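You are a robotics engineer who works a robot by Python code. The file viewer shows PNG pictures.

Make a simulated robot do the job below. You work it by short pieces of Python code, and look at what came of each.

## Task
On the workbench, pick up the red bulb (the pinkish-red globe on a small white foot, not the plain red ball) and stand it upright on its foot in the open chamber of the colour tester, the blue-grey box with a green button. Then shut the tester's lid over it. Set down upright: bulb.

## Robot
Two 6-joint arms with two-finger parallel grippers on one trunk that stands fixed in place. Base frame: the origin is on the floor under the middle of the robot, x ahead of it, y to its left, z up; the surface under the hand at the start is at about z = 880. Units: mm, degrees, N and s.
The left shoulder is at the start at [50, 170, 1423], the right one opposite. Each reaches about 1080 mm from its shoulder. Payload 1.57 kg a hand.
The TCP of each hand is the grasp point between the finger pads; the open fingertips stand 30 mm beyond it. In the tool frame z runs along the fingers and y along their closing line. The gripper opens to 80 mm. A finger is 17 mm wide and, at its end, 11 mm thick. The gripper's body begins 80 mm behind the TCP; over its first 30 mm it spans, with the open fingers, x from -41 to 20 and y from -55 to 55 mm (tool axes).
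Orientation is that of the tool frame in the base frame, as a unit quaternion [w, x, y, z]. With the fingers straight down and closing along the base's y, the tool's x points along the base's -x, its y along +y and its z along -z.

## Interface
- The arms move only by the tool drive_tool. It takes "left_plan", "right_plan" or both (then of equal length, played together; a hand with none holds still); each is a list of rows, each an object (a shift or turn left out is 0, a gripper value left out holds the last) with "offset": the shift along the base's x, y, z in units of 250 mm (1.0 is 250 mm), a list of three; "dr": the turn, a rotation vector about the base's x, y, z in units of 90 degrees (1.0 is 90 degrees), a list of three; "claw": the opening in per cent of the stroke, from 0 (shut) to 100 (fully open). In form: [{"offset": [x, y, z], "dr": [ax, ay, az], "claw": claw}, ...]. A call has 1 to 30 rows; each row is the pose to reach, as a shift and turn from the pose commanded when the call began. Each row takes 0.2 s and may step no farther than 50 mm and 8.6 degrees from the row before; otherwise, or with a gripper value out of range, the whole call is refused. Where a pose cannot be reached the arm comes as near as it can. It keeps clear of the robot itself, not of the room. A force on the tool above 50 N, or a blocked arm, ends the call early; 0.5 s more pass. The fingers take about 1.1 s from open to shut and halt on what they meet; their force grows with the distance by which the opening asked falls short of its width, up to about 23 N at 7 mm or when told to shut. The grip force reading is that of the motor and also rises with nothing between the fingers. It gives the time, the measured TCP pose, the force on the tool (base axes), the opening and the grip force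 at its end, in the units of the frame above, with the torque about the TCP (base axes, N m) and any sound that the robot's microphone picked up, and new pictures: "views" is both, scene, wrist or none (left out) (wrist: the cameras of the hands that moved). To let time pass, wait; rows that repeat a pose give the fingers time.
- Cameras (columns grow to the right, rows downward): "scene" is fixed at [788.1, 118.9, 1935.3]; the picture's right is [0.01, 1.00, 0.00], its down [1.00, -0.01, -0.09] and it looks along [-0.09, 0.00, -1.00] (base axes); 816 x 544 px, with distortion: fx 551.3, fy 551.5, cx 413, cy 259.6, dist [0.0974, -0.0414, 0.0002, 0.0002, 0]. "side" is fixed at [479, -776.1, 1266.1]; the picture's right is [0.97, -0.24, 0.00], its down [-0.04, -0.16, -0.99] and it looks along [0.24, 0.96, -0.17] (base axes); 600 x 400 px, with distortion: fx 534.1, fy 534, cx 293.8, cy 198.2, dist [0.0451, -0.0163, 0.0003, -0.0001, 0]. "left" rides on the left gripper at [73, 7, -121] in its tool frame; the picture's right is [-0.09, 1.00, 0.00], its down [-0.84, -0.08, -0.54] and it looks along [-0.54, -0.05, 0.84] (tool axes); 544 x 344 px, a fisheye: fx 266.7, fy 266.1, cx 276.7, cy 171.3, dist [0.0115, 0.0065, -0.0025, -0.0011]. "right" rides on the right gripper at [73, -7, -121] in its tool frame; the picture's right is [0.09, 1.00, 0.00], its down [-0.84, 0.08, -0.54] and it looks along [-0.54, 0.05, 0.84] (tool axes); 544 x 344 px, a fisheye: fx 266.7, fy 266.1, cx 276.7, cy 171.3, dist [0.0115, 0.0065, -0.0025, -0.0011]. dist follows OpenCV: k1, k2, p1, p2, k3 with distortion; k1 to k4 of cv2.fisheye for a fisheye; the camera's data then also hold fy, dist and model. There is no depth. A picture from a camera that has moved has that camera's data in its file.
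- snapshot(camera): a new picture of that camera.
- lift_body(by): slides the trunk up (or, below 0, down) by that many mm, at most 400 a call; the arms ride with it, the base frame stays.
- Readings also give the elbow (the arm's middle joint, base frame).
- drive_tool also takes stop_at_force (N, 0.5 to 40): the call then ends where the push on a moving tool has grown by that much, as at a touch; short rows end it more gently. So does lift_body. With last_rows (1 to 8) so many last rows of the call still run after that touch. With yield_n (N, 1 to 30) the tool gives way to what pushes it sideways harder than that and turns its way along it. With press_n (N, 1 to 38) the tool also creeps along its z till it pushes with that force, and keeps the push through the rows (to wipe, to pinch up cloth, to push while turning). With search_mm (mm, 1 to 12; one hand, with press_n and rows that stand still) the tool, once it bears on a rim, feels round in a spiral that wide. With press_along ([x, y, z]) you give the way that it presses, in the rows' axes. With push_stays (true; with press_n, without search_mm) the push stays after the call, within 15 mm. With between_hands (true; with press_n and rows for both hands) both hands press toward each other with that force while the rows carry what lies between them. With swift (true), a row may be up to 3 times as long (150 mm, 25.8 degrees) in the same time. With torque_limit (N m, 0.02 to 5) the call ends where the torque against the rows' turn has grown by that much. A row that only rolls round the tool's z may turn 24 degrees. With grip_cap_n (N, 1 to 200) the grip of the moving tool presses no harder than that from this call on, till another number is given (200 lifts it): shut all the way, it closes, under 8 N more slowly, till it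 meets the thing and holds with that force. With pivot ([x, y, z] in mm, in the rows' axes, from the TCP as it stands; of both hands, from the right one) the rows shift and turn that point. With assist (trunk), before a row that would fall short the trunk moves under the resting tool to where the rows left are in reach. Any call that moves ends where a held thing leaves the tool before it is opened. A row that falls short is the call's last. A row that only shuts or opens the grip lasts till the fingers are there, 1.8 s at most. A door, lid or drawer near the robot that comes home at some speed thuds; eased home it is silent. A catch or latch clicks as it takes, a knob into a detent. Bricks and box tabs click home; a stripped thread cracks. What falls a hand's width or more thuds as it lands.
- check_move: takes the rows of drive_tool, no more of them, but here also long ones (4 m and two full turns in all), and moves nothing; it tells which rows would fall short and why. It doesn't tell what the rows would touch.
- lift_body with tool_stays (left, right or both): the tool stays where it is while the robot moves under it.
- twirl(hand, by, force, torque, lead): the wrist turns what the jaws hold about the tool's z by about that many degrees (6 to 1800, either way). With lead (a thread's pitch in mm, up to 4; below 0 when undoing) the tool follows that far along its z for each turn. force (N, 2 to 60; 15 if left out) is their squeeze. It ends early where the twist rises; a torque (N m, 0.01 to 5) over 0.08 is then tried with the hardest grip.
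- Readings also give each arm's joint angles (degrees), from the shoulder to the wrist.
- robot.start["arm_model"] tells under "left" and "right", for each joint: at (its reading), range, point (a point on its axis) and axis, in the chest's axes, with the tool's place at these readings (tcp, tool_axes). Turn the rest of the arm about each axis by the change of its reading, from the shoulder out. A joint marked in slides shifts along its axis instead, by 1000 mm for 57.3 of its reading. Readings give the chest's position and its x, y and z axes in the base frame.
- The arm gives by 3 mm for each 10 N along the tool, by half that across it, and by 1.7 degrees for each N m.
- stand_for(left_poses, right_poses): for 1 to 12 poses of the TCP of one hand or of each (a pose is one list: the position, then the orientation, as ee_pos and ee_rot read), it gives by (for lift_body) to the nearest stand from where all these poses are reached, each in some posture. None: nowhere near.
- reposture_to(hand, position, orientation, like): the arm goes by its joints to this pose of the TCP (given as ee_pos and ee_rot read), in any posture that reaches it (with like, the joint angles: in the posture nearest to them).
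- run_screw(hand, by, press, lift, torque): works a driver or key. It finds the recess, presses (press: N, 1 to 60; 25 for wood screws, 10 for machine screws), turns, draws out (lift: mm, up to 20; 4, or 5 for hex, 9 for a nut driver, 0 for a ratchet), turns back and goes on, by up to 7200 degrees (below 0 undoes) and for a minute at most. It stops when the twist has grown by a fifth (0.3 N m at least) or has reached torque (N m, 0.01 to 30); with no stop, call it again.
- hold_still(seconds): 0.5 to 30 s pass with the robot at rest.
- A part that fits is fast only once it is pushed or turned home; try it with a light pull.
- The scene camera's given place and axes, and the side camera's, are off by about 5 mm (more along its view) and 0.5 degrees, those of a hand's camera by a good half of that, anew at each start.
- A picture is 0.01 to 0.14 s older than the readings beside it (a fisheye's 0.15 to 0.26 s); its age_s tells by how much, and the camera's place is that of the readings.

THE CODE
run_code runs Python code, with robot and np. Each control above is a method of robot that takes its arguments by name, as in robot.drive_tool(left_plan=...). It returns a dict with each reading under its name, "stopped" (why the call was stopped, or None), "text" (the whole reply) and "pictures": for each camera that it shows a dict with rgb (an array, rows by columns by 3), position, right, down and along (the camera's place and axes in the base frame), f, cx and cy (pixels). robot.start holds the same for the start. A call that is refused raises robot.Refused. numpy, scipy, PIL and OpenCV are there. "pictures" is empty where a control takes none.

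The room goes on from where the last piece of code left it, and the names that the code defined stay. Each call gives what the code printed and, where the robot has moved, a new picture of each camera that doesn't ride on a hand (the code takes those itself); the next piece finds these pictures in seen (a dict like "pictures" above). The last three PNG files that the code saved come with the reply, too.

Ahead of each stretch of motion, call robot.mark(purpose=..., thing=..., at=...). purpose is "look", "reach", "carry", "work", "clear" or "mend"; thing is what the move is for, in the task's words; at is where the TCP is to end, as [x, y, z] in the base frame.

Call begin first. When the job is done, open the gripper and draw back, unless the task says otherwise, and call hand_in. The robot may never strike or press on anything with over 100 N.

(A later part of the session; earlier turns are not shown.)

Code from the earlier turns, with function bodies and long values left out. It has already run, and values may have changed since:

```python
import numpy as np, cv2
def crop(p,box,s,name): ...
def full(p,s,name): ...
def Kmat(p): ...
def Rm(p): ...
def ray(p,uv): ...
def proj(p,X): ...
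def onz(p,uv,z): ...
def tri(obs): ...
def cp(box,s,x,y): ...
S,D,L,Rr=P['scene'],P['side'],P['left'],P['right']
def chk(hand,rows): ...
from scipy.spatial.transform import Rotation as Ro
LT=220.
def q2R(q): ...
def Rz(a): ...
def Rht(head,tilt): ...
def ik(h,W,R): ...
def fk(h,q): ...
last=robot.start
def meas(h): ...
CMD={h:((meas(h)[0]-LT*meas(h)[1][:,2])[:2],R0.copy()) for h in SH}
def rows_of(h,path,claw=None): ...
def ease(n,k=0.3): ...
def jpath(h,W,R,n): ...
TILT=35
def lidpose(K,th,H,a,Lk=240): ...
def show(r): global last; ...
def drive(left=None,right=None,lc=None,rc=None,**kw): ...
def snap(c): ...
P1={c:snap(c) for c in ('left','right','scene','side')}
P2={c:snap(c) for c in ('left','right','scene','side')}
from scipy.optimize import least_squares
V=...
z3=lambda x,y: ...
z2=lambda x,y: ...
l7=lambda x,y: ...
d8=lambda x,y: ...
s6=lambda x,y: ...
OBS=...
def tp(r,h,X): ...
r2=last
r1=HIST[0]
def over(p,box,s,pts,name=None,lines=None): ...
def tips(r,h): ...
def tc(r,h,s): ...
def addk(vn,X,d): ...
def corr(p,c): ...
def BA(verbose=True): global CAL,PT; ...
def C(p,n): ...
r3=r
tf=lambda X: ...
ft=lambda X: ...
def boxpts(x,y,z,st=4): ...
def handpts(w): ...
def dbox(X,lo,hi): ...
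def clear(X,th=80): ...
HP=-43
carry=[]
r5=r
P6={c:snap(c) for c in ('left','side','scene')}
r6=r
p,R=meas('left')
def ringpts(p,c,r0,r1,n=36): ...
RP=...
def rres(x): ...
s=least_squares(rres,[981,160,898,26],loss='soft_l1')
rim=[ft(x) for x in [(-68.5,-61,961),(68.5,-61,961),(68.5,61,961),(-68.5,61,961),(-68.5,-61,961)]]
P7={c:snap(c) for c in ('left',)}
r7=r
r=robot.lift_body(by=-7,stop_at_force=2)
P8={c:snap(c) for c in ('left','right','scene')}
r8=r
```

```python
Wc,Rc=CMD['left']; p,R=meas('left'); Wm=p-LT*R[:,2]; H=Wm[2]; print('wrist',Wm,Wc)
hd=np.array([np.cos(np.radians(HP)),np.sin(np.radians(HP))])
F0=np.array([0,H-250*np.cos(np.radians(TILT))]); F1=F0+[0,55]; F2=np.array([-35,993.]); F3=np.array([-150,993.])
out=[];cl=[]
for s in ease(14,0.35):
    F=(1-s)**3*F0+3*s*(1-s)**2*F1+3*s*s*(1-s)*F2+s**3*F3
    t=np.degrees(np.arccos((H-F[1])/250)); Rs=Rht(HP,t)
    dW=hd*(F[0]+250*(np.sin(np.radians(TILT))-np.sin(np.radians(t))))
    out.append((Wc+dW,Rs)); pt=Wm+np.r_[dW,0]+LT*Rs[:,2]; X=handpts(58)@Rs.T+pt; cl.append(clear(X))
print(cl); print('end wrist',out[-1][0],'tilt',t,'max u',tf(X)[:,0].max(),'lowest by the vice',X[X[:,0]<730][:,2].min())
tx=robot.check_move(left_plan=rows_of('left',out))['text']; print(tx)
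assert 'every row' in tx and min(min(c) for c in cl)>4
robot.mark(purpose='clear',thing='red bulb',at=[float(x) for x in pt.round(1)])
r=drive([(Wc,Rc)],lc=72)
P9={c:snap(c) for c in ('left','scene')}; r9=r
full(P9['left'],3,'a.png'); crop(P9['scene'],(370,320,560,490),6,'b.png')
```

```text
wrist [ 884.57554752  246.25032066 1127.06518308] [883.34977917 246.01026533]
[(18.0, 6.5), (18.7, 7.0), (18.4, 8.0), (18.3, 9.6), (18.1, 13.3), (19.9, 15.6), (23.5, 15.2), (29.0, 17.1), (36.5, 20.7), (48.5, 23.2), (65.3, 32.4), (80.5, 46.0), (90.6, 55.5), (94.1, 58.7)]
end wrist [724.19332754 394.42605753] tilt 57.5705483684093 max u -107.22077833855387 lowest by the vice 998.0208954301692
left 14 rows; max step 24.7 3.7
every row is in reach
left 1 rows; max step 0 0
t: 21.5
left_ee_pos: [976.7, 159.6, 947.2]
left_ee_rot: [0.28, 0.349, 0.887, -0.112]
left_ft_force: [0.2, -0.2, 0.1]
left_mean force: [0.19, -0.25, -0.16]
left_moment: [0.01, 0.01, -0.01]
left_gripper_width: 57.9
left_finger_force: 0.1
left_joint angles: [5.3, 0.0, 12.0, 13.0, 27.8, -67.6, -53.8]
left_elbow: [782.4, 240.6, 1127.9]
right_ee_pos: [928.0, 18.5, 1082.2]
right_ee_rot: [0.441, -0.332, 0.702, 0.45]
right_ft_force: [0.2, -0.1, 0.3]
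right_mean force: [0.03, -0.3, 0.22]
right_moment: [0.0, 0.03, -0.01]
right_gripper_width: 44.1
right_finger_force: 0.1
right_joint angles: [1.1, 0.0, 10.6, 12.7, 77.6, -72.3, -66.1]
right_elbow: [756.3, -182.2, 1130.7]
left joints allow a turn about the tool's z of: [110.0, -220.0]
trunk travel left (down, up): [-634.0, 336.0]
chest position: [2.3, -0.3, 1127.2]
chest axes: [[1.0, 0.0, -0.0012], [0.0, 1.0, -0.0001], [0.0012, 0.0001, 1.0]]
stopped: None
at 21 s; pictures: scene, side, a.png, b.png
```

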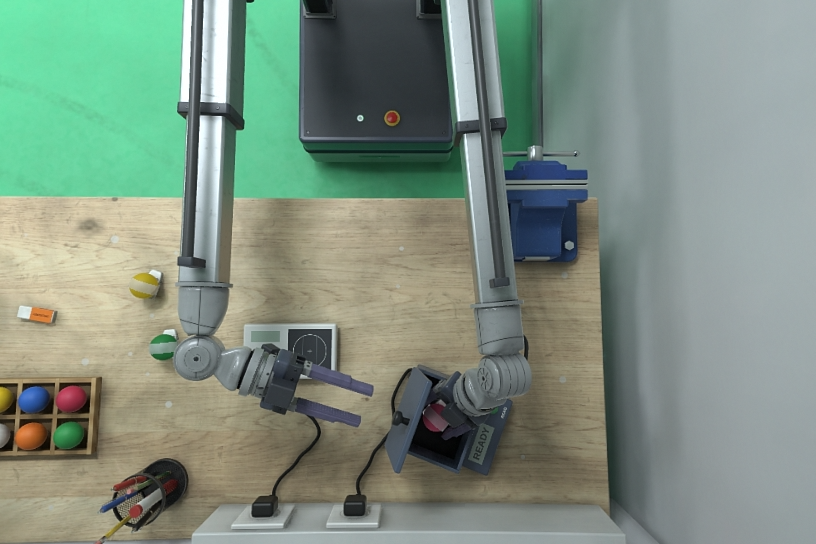

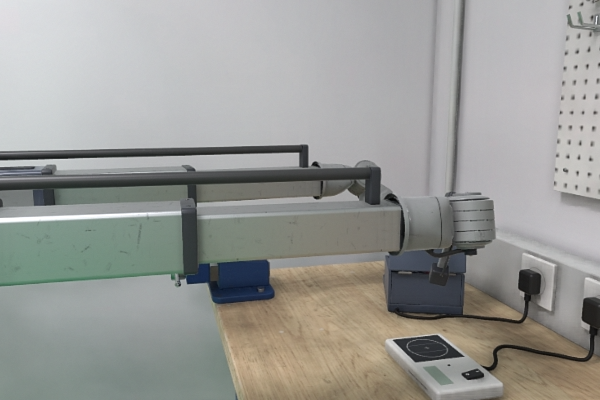

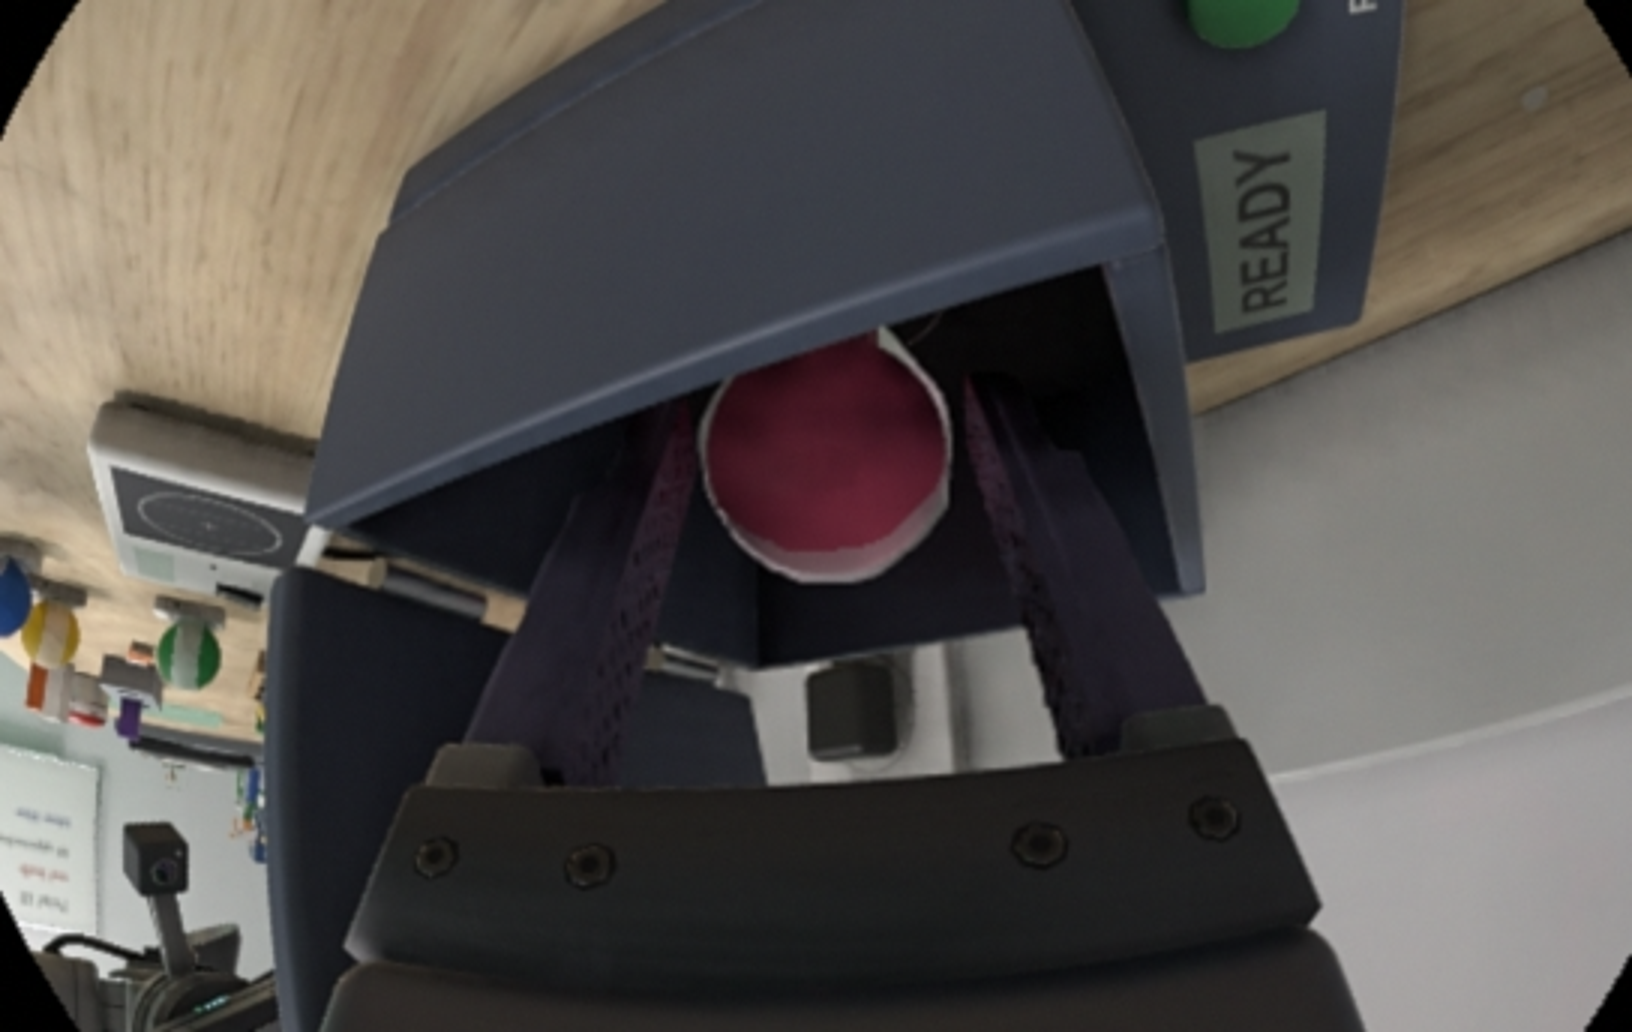

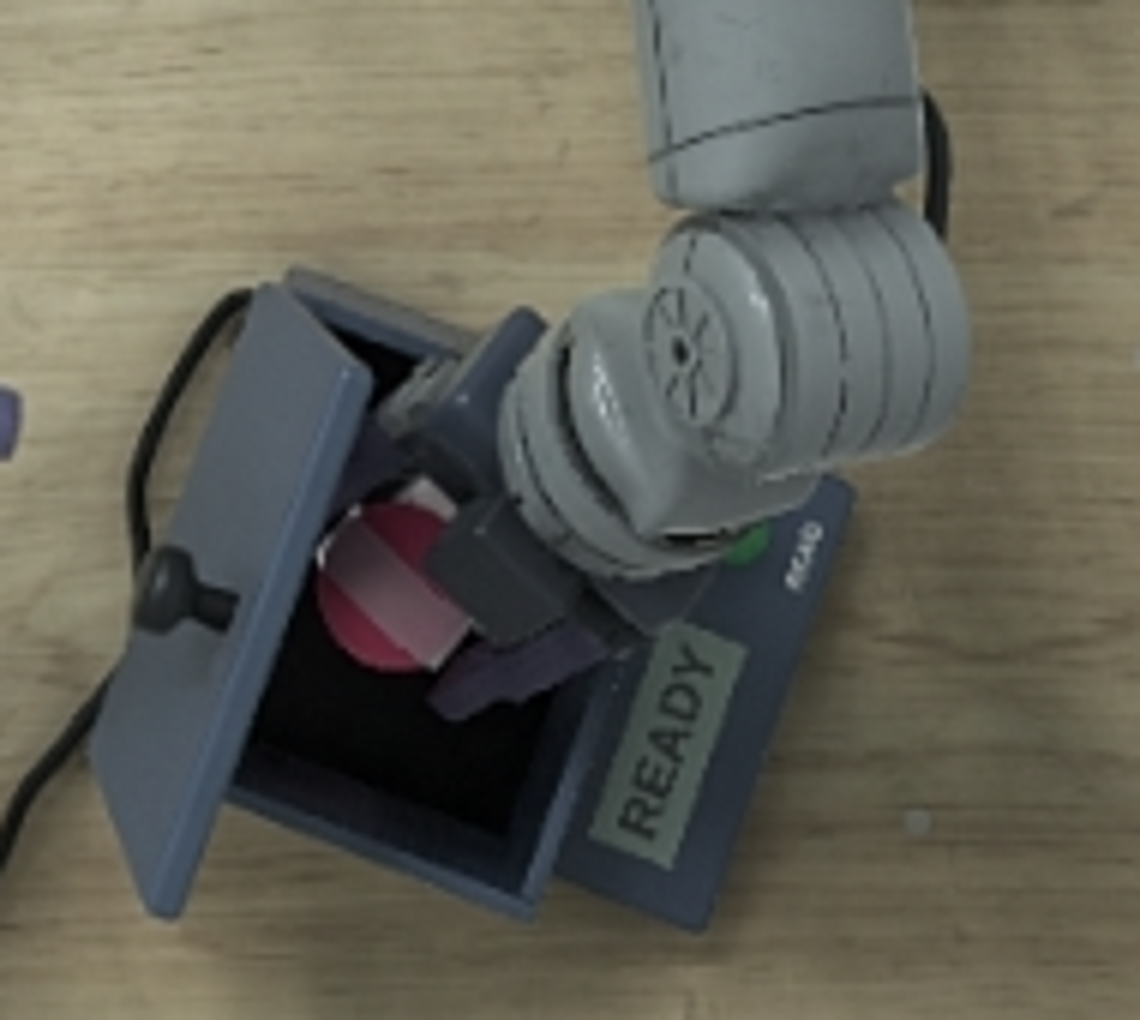

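```python
o1,d1=ray(C(P1['left'],'left'),z3(945,650)); o2,d2=ray(C(D,'side'),(430,150))
t=np.linalg.solve(np.stack([d1[:2],-d2[:2]],1),(o2-o1)[:2]); corner=o1+t[0]*d1; print('room corner',corner,'bench edge',onz(C(S,'scene'),z2(1203,600),880))
assert corner[1]>490
r=drive(out)
P10={c:snap(c) for c in ('left','right','scene')}; r10=r
full(P10['left'],3,'a.png'); crop(P10['scene'],(330,350,530,490),6,'b.png'); full(P10['right'],3,'c.png')
```

```text
room corner [1199.30476895  547.6870349  1127.52007869] bench edge [775.8610446 470.419501  880.       ]
left 14 rows; max step 24.7 3.7
t: 24.5
left_ee_pos: [860.6, 268.8, 1009.0]
left_ee_rot: [0.448, 0.322, 0.815, -0.179]
left_ft_force: [-0.2, -0.3, 0.0]
left_moment: [-0.01, 0.0, 0.0]
left_gripper_width: 57.9
left_finger_force: 0.1
left_joint angles: [18.4, 0.0, 8.4, 9.4, 54.2, -66.3, -73.6]
left_elbow: [626.5, 361.5, 1132.1]
right_ee_pos: [927.8, 18.8, 1082.5]
right_ee_rot: [0.441, -0.332, 0.702, 0.45]
right_ft_force: [0.3, 0.2, -0.2]
right_moment: [-0.03, 0.02, 0.02]
right_gripper_width: 44.1
right_finger_force: 0.0
right_joint angles: [1.1, 0.0, 10.6, 12.7, 77.6, -72.3, -66.1]
right_elbow: [756.3, -182.2, 1130.7]
left joints allow a turn about the tool's z of: [90.0, -240.0]
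trunk travel left (down, up): [-634.0, 336.0]
chest position: [2.1, -0.0, 1127.2]
chest axes: [[1.0, 0.0, -0.0009], [0.0, 1.0, -0.0003], [0.0009, 0.0003, 1.0]]
stopped: None
at 25 s; pictures: scene, side, a.png, b.png, c.png
```

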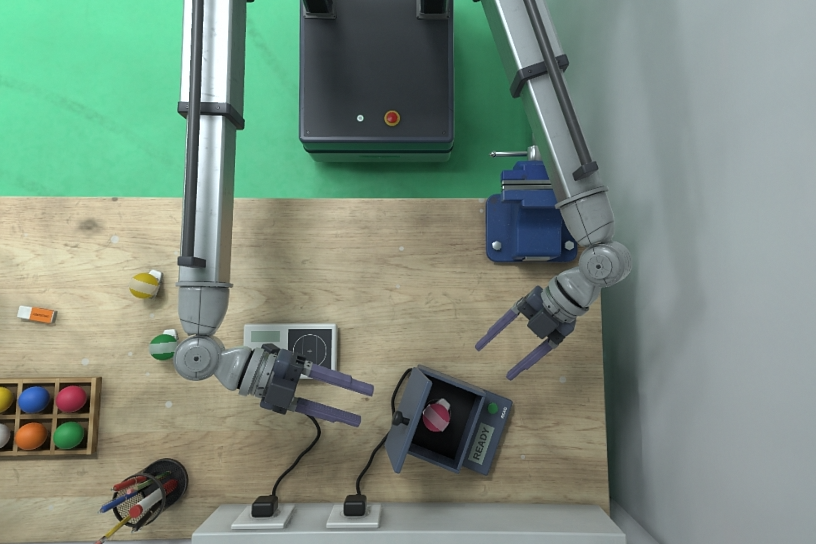

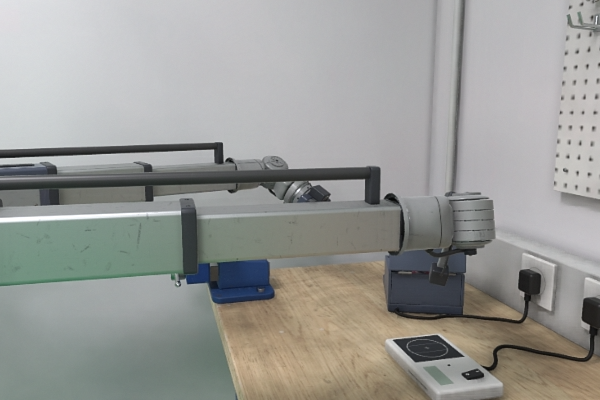

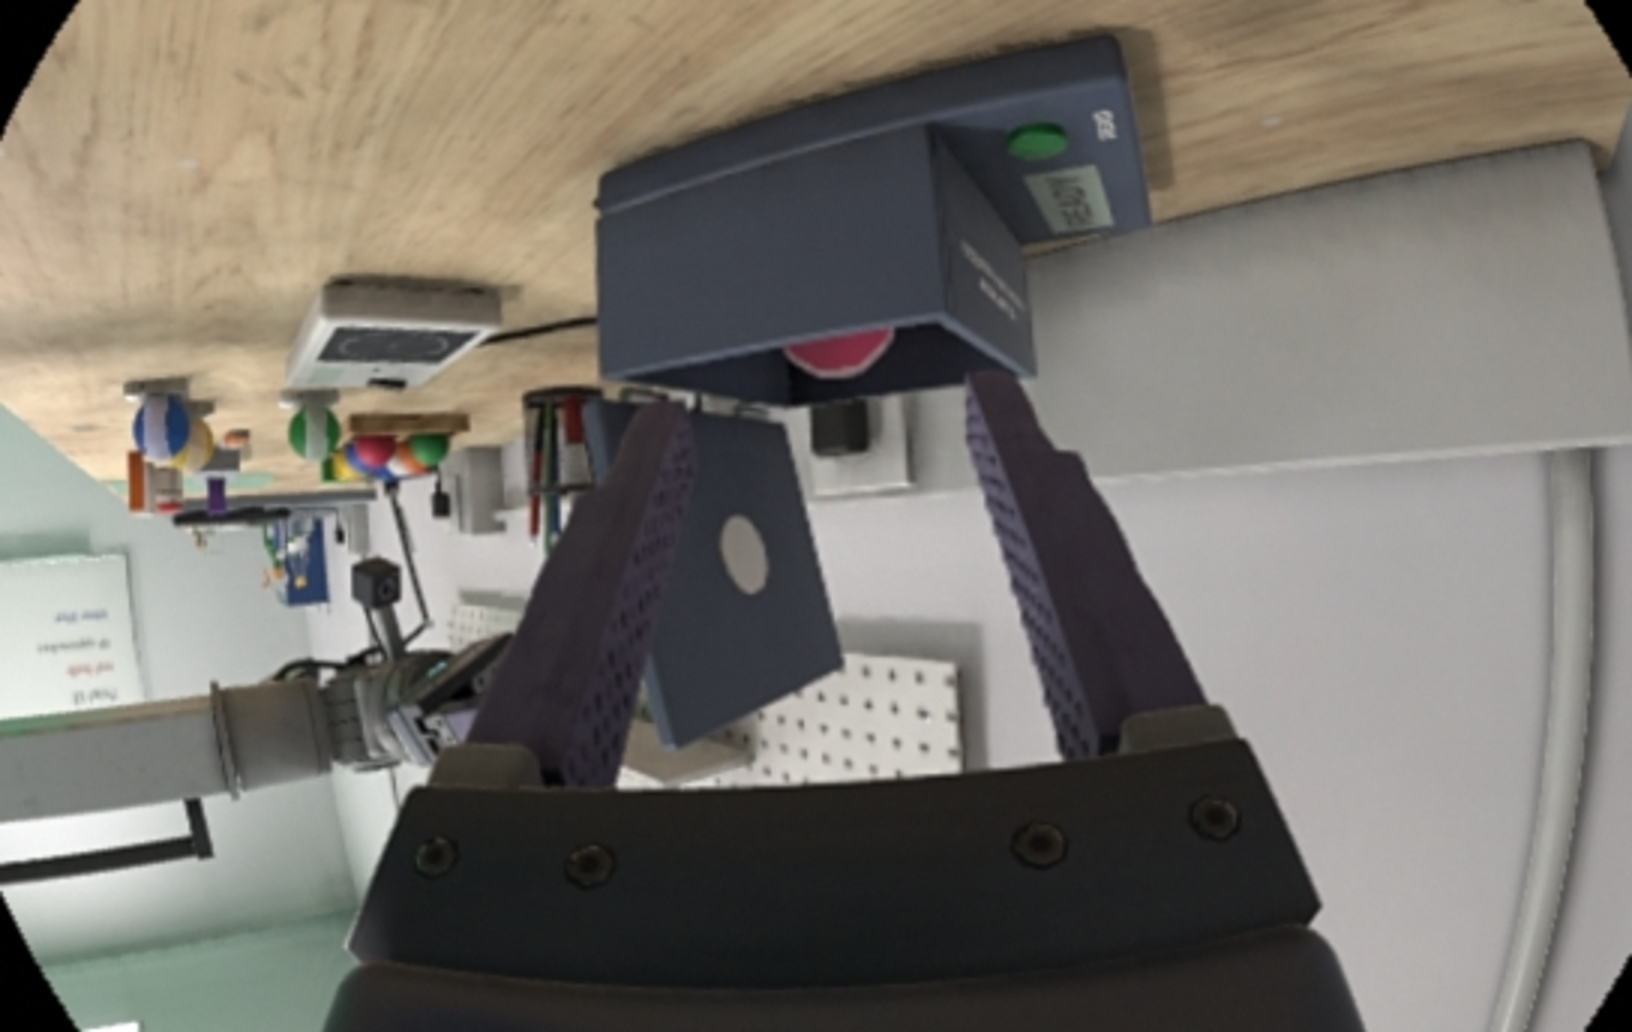

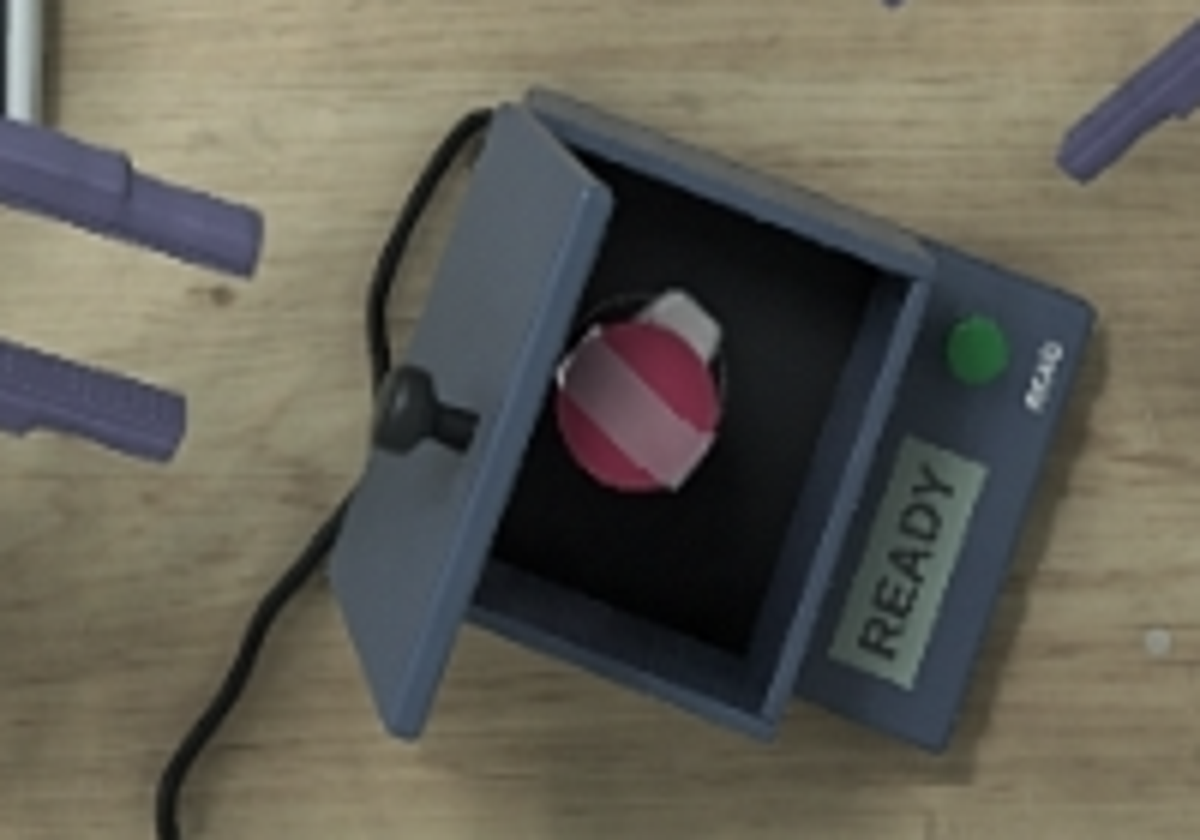

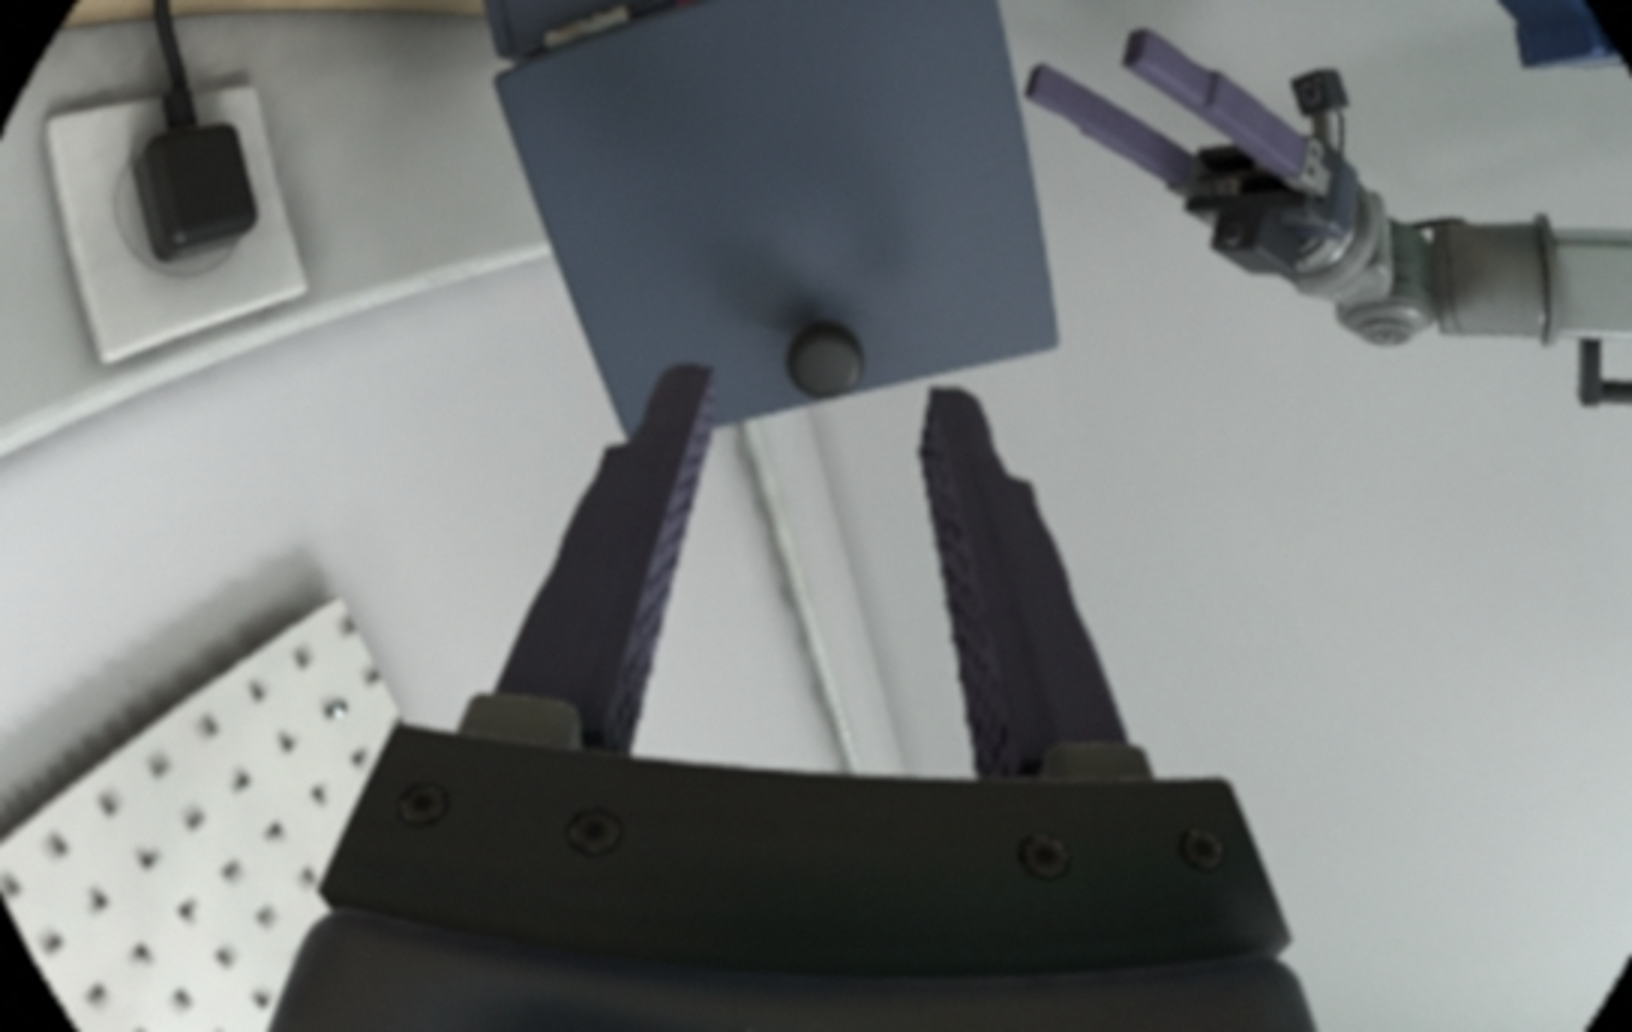

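```python
V['R10']=(P10['right'],'right'); OBS['knob']['R10']=z3(825,360); OBS['lidN']['R10']=z3(1059,345); OBS['lidBF']['R10']=z3(495,79)
BA(False); K0=PT['knob']; print('knob',K0,tf(K0))
TH0=78.7; HG=np.array([0,-66,966.])
def clear(X,th=TH0):
    Y=tf(X); t=np.radians(th); e=np.array([0,np.cos(t),np.sin(t)]); n=np.array([0,-np.sin(t),np.cos(t)])
    Zl=np.stack([Y[:,0],(Y-HG)@e,(Y-HG)@n],1)
    return round(float(dbox(Zl,(-70,4,-4),(70,127,5))),1),round(float(dbox(Y,(-69,-61,880),(69,61,963))),1)
def knob(th): return ft(HG+Ro.from_euler('x',th-TH0,degrees=True).apply(tf(K0)-HG))
Wc,Rc=CMD['right']
Wm=np.mean([np.array(h['right_ee_pos'])-LT*Rc[:,2]-[0,0,h['chest position'][2]] for h in (r1,r2,r3,r5,r6,r7,r8)],0)
offR=Wc-Wm[:2]; H=Wm[2]+last['chest position'][2]; print(offR,H)
def arcpose(th):
    W,R,b=lidpose(knob(th),th,H,20); return W[:2]+offR,R
for th in (TH0,70,60,50,40,30,20,10,0,-1):
    W,R,b=lidpose(knob(th),th,H,20); print(th,knob(th).round(1),round(b,1),ik('right',W,R).round(1),clear(handpts(22)@R.T+W+LT*R[:,2],th))
Wk,Rk=arcpose(TH0)
app=jpath('right',Wk,Rk,6)
arc=[arcpose(TH0*(1-s)) for s in ease(22)]
tx=robot.check_move(right_plan=rows_of('right',app+arc))['text']; print(tx)
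assert 'every row' in tx
robot.mark(purpose='reach',thing="tester's lid",at=[float(x) for x in (K0-20*Rk[:,2]).round(1)])
r=drive(right=app,rc=[55,55,50,45,45,45])
P11={c:snap(c) for c in ('left','right','scene')}; r11=r
p,R=meas('right'); print('knob in tool',R.T@(K0-p))
crop(P11['scene'],(350,375,440,455),12,'a.png'); over(C(P11['right'],'right'),(190,90,370,230),7,[tp(r,'right',(0,0,20))]+tips(r,'right'),'b.png')
```

```text
{'scene': array([ 3.74, -1.05,  4.73,  0.26,  0.34,  0.39]), 'side': array([-2.58,  0.35,  2.72, -0.24, -0.39,  0.21]), 'left': array([ 2.61,  0.25, -3.04,  0.17,  0.12, -0.16]), 'right': array([ 1.25,  1.08, -3.53,  0.63, -0.29,  0.21])}
knob [ 955.66390593   93.75032215 1074.79863775] [-3.71637251e-01 -7.02243414e+01  1.07479864e+03]
[-0.19773715 -1.07801263] 1127.2761904761905
78.7 [ 955.7   93.8 1074.8] -1.4 [  3.  826.3  76.3 -22.6  64.6] (10.3, 94.5)
70 [ 961.5  109.2 1074.2] 7.7 [  4.5 821.5  75.6 -27.   64.1] (9.4, 94.1)
60 [ 968.   126.6 1070.4] 17.2 [  6.2 818.5  73.8 -31.7  63.6] (8.4, 90.7)
50 [ 974.2  143.1 1063.5] 25.8 [  7.8 818.1  70.9 -35.8  62.8] (7.8, 84.2)
40 [ 979.9  158.3 1053.6] 33.4 [  9.4 820.   66.7 -39.1  61.5] (7.4, 74.8)
30 [ 984.9  171.6 1041. ] 40.1 [ 11.  823.9  61.3 -41.5  59.5] (7.3, 62.8)
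20 [ 989.1  182.7 1026.1] 46.0 [ 12.3 829.3  54.9 -42.9  57. ] (7.4, 48.7)
10 [ 992.3  191.2 1009.5] 51.1 [ 13.6 836.   47.5 -43.4  53.9] (7.6, 32.9)
0 [994.4 196.8 991.5] 55.5 [ 14.9 843.9  39.6 -42.8  50.6] (7.8, 15.8)
-1 [994.5 197.2 989.6] 55.9 [ 15.  844.7  38.7 -42.7  50.2] (7.8, 13.8)
right [ -1.2 806.3  77.4 -17.7  66. ] [  3.  826.1  76.3 -22.5  64.6]
right 28 rows; max step 14.6 2.7
every row is in reach
right 6 rows; max step 14.6 0.2
t: 26.1
left_ee_pos: [860.7, 269.1, 1008.9]
left_ee_rot: [0.448, 0.322, 0.815, -0.179]
left_ft_force: [0.8, -0.3, 0.7]
left_moment: [0.01, -0.01, 0.02]
left_gripper_width: 57.9
left_finger_force: 0.1
left_joint angles: [18.4, 0.0, 8.4, 9.4, 54.2, -66.3, -73.6]
left_elbow: [626.5, 361.5, 1132.1]
right_ee_pos: [949.4, 76.5, 1080.7]
right_ee_rot: [0.443, -0.327, 0.707, 0.444]
right_ft_force: [0.0, -0.4, -0.4]
right_moment: [0.01, 0.0, 0.01]
right_gripper_width: 35.9
right_finger_force: 0.0
right_joint angles: [-3.1, 0.0, 11.2, 13.2, 76.6, -67.4, -64.5]
right_elbow: [774.0, -130.9, 1128.3]
right joints allow a turn about the tool's z of: [230.0, -100.0]
trunk travel left (down, up): [-634.0, 336.0]
chest position: [2.1, -0.0, 1127.3]
chest axes: [[1.0, 0.0, -0.001], [0.0, 1.0, -0.0004], [0.001, 0.0004, 1.0]]
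stopped: None
knob in tool [ 1.75301461 -0.59283566 19.18884295]
at 26 s; pictures: scene, side, a.png, b.png
```

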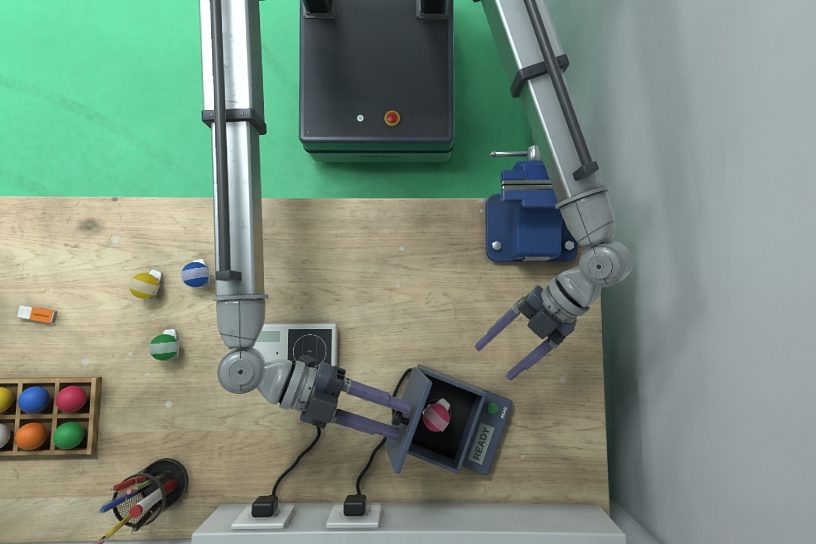

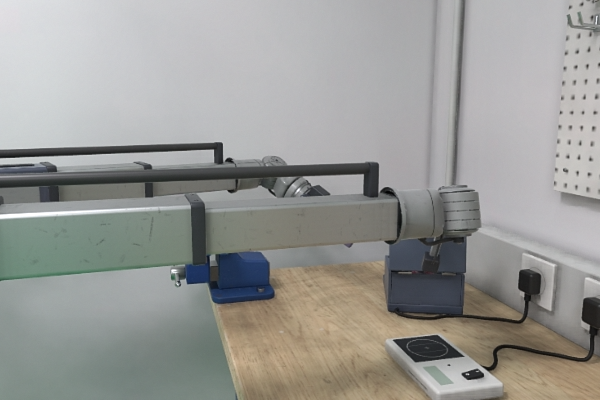

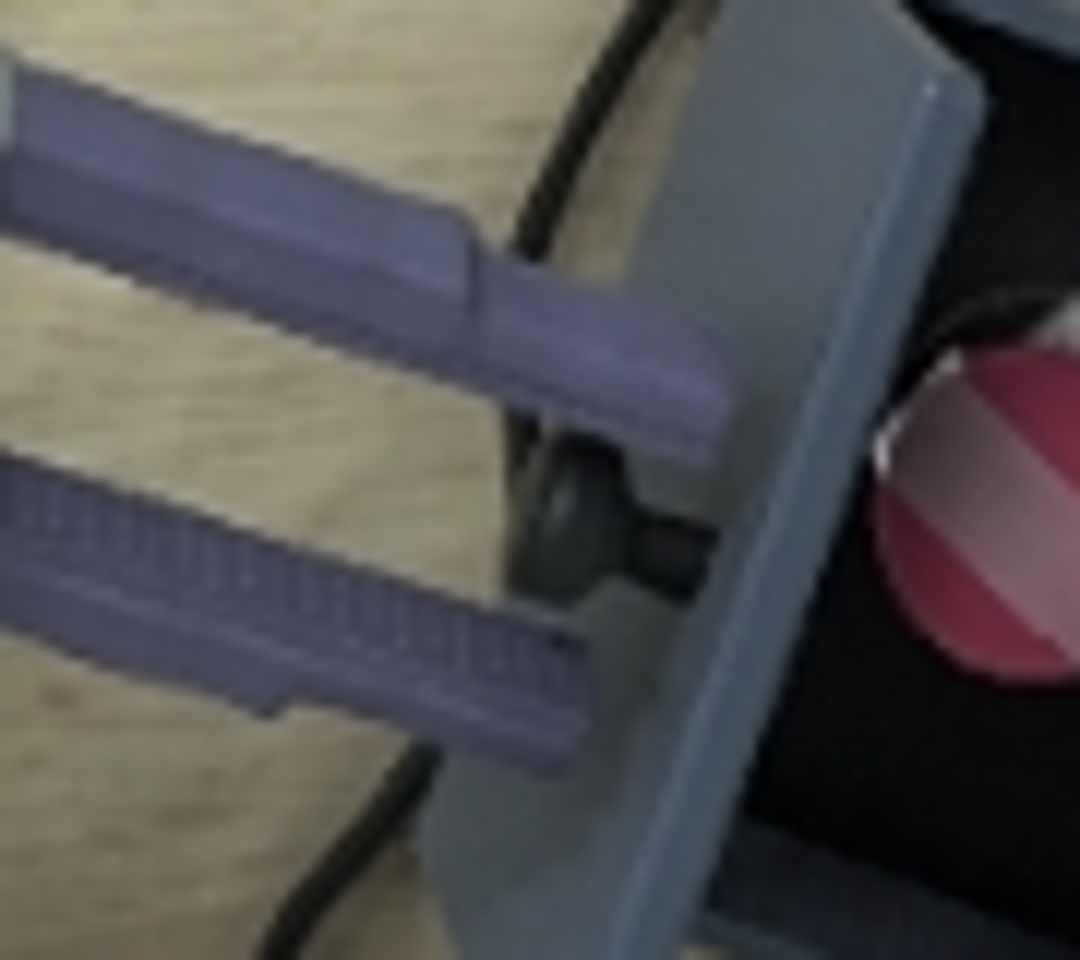

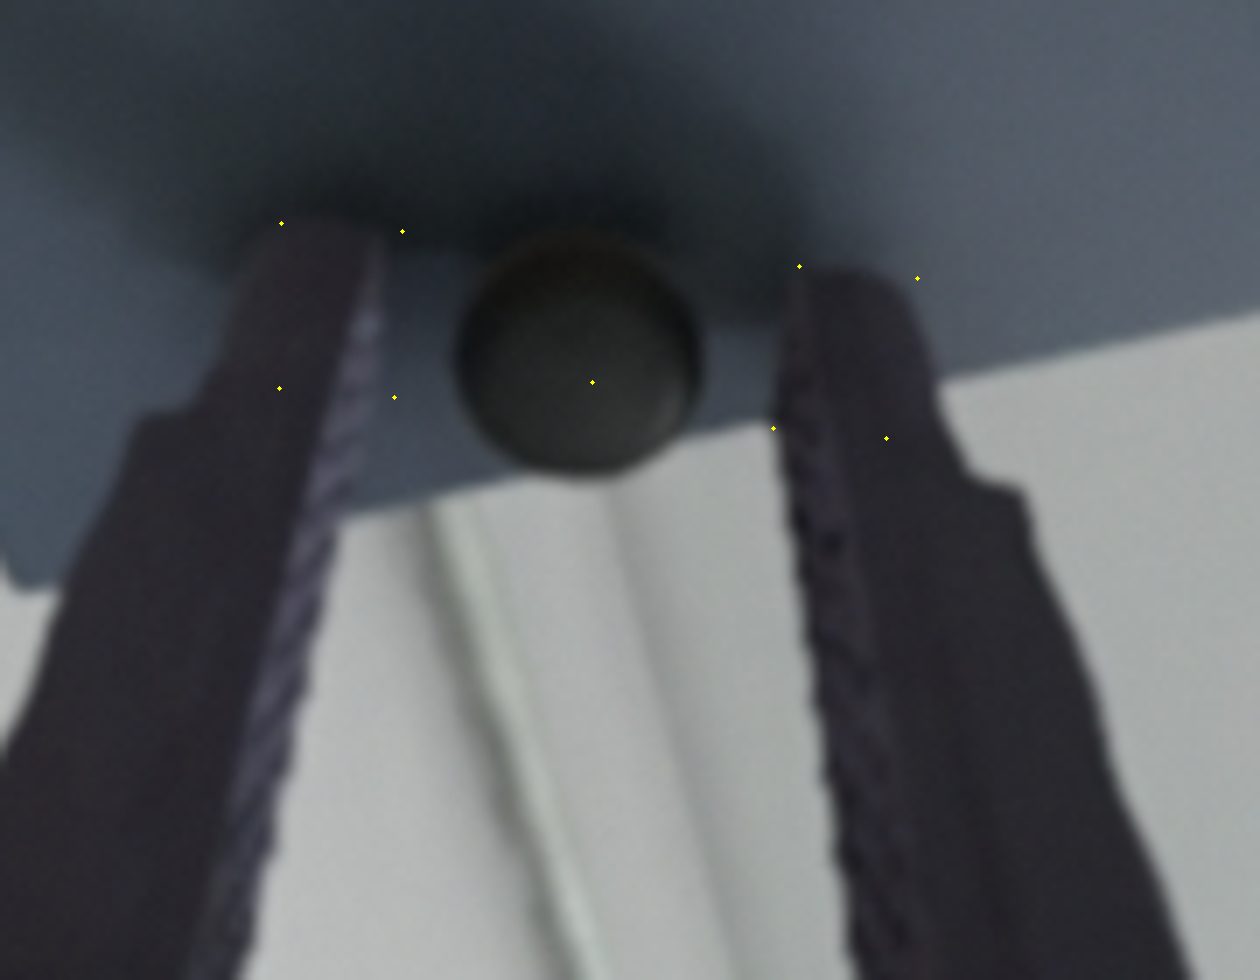

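```python
r=drive(right=[(Wk,Rk)],rc=0,grip_cap_n=8)
assert 17<r['right_gripper_width']<27
We,Re=arcpose(0)
robot.mark(purpose='work',thing="tester's lid",at=[float(x) for x in (knob(0)-20*Re[:,2]).round(1)])
arc=[arcpose(TH0+(4-TH0)*s) for s in ease(18)]
r=drive(right=arc)
P12={c:snap(c) for c in ('left','right','scene')}; r12=r
full(P12['left'],3,'a.png'); full(P12['right'],2,'b.png'); crop(P12['scene'],(330,350,530,490),6,'c.png')
```

```text
right 1 rows; max step 0.0 0.0
t: 27.7
left_ee_pos: [860.8, 269.1, 1008.9]
left_ee_rot: [0.448, 0.322, 0.815, -0.179]
left_ft_force: [-0.7, -0.8, 0.0]
left_mean force: [0.26, -0.09, 0.1]
left_moment: [0.01, -0.03, 0.02]
left_gripper_width: 57.9
left_finger_force: 0.0
left_joint angles: [18.4, 0.0, 8.4, 9.4, 54.3, -66.3, -73.6]
left_elbow: [626.5, 361.5, 1132.1]
right_ee_pos: [948.9, 76.4, 1080.4]
right_ee_rot: [0.443, -0.327, 0.708, 0.442]
right_ft_force: [-1.4, 0.4, 1.1]
right_mean force: [0.08, 0.0, 0.13]
right_moment: [-0.07, -0.05, -0.04]
right_gripper_width: 21.7
right_finger_force: 6.3
right_joint angles: [-3.1, 0.0, 11.2, 13.2, 76.5, -67.3, -64.6]
right_elbow: [775.0, -129.0, 1132.5]
right joints allow a turn about the tool's z of: [230.0, -100.0]
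trunk travel left (down, up): [-634.0, 336.0]
chest position: [2.1, -0.0, 1127.2]
chest axes: [[1.0, 0.0, -0.001], [0.0, 1.0, -0.0004], [0.001, 0.0004, 1.0]]
stopped: None
right 18 rows; max step 11.3 3.0
t: 32.3
left_ee_pos: [860.3, 267.6, 1008.8]
left_ee_rot: [0.447, 0.32, 0.816, -0.178]
left_ft_force: [0.3, 0.2, 0.6]
left_moment: [0.03, -0.02, 0.01]
left_gripper_width: 57.9
left_finger_force: 0.1
left_joint angles: [18.4, 0.0, 8.4, 9.4, 54.3, -66.3, -73.6]
left_elbow: [626.5, 361.5, 1132.1]
right_ee_pos: [983.7, 183.0, 1010.5]
right_ee_rot: [0.434, -0.362, 0.797, 0.212]
right_ft_force: [0.6, 2.8, 0.6]
right_moment: [0.06, -0.02, -0.02]
right_gripper_width: 21.6
right_finger_force: 6.3
right_joint angles: [-14.4, 0.0, 11.6, 13.6, 43.2, -46.8, -52.2]
right_elbow: [766.7, 14.2, 1130.4]
right joints allow a turn about the tool's z of: [220.0, -120.0]
trunk travel left (down, up): [-634.0, 336.0]
chest position: [0.0, -0.1, 1127.9]
chest axes: [[1.0, 0.0, -0.001], [0.0, 1.0, -0.0007], [0.001, 0.0007, 1.0]]
stopped: None
at 32 s; pictures: scene, side, a.png, b.png, c.png
```

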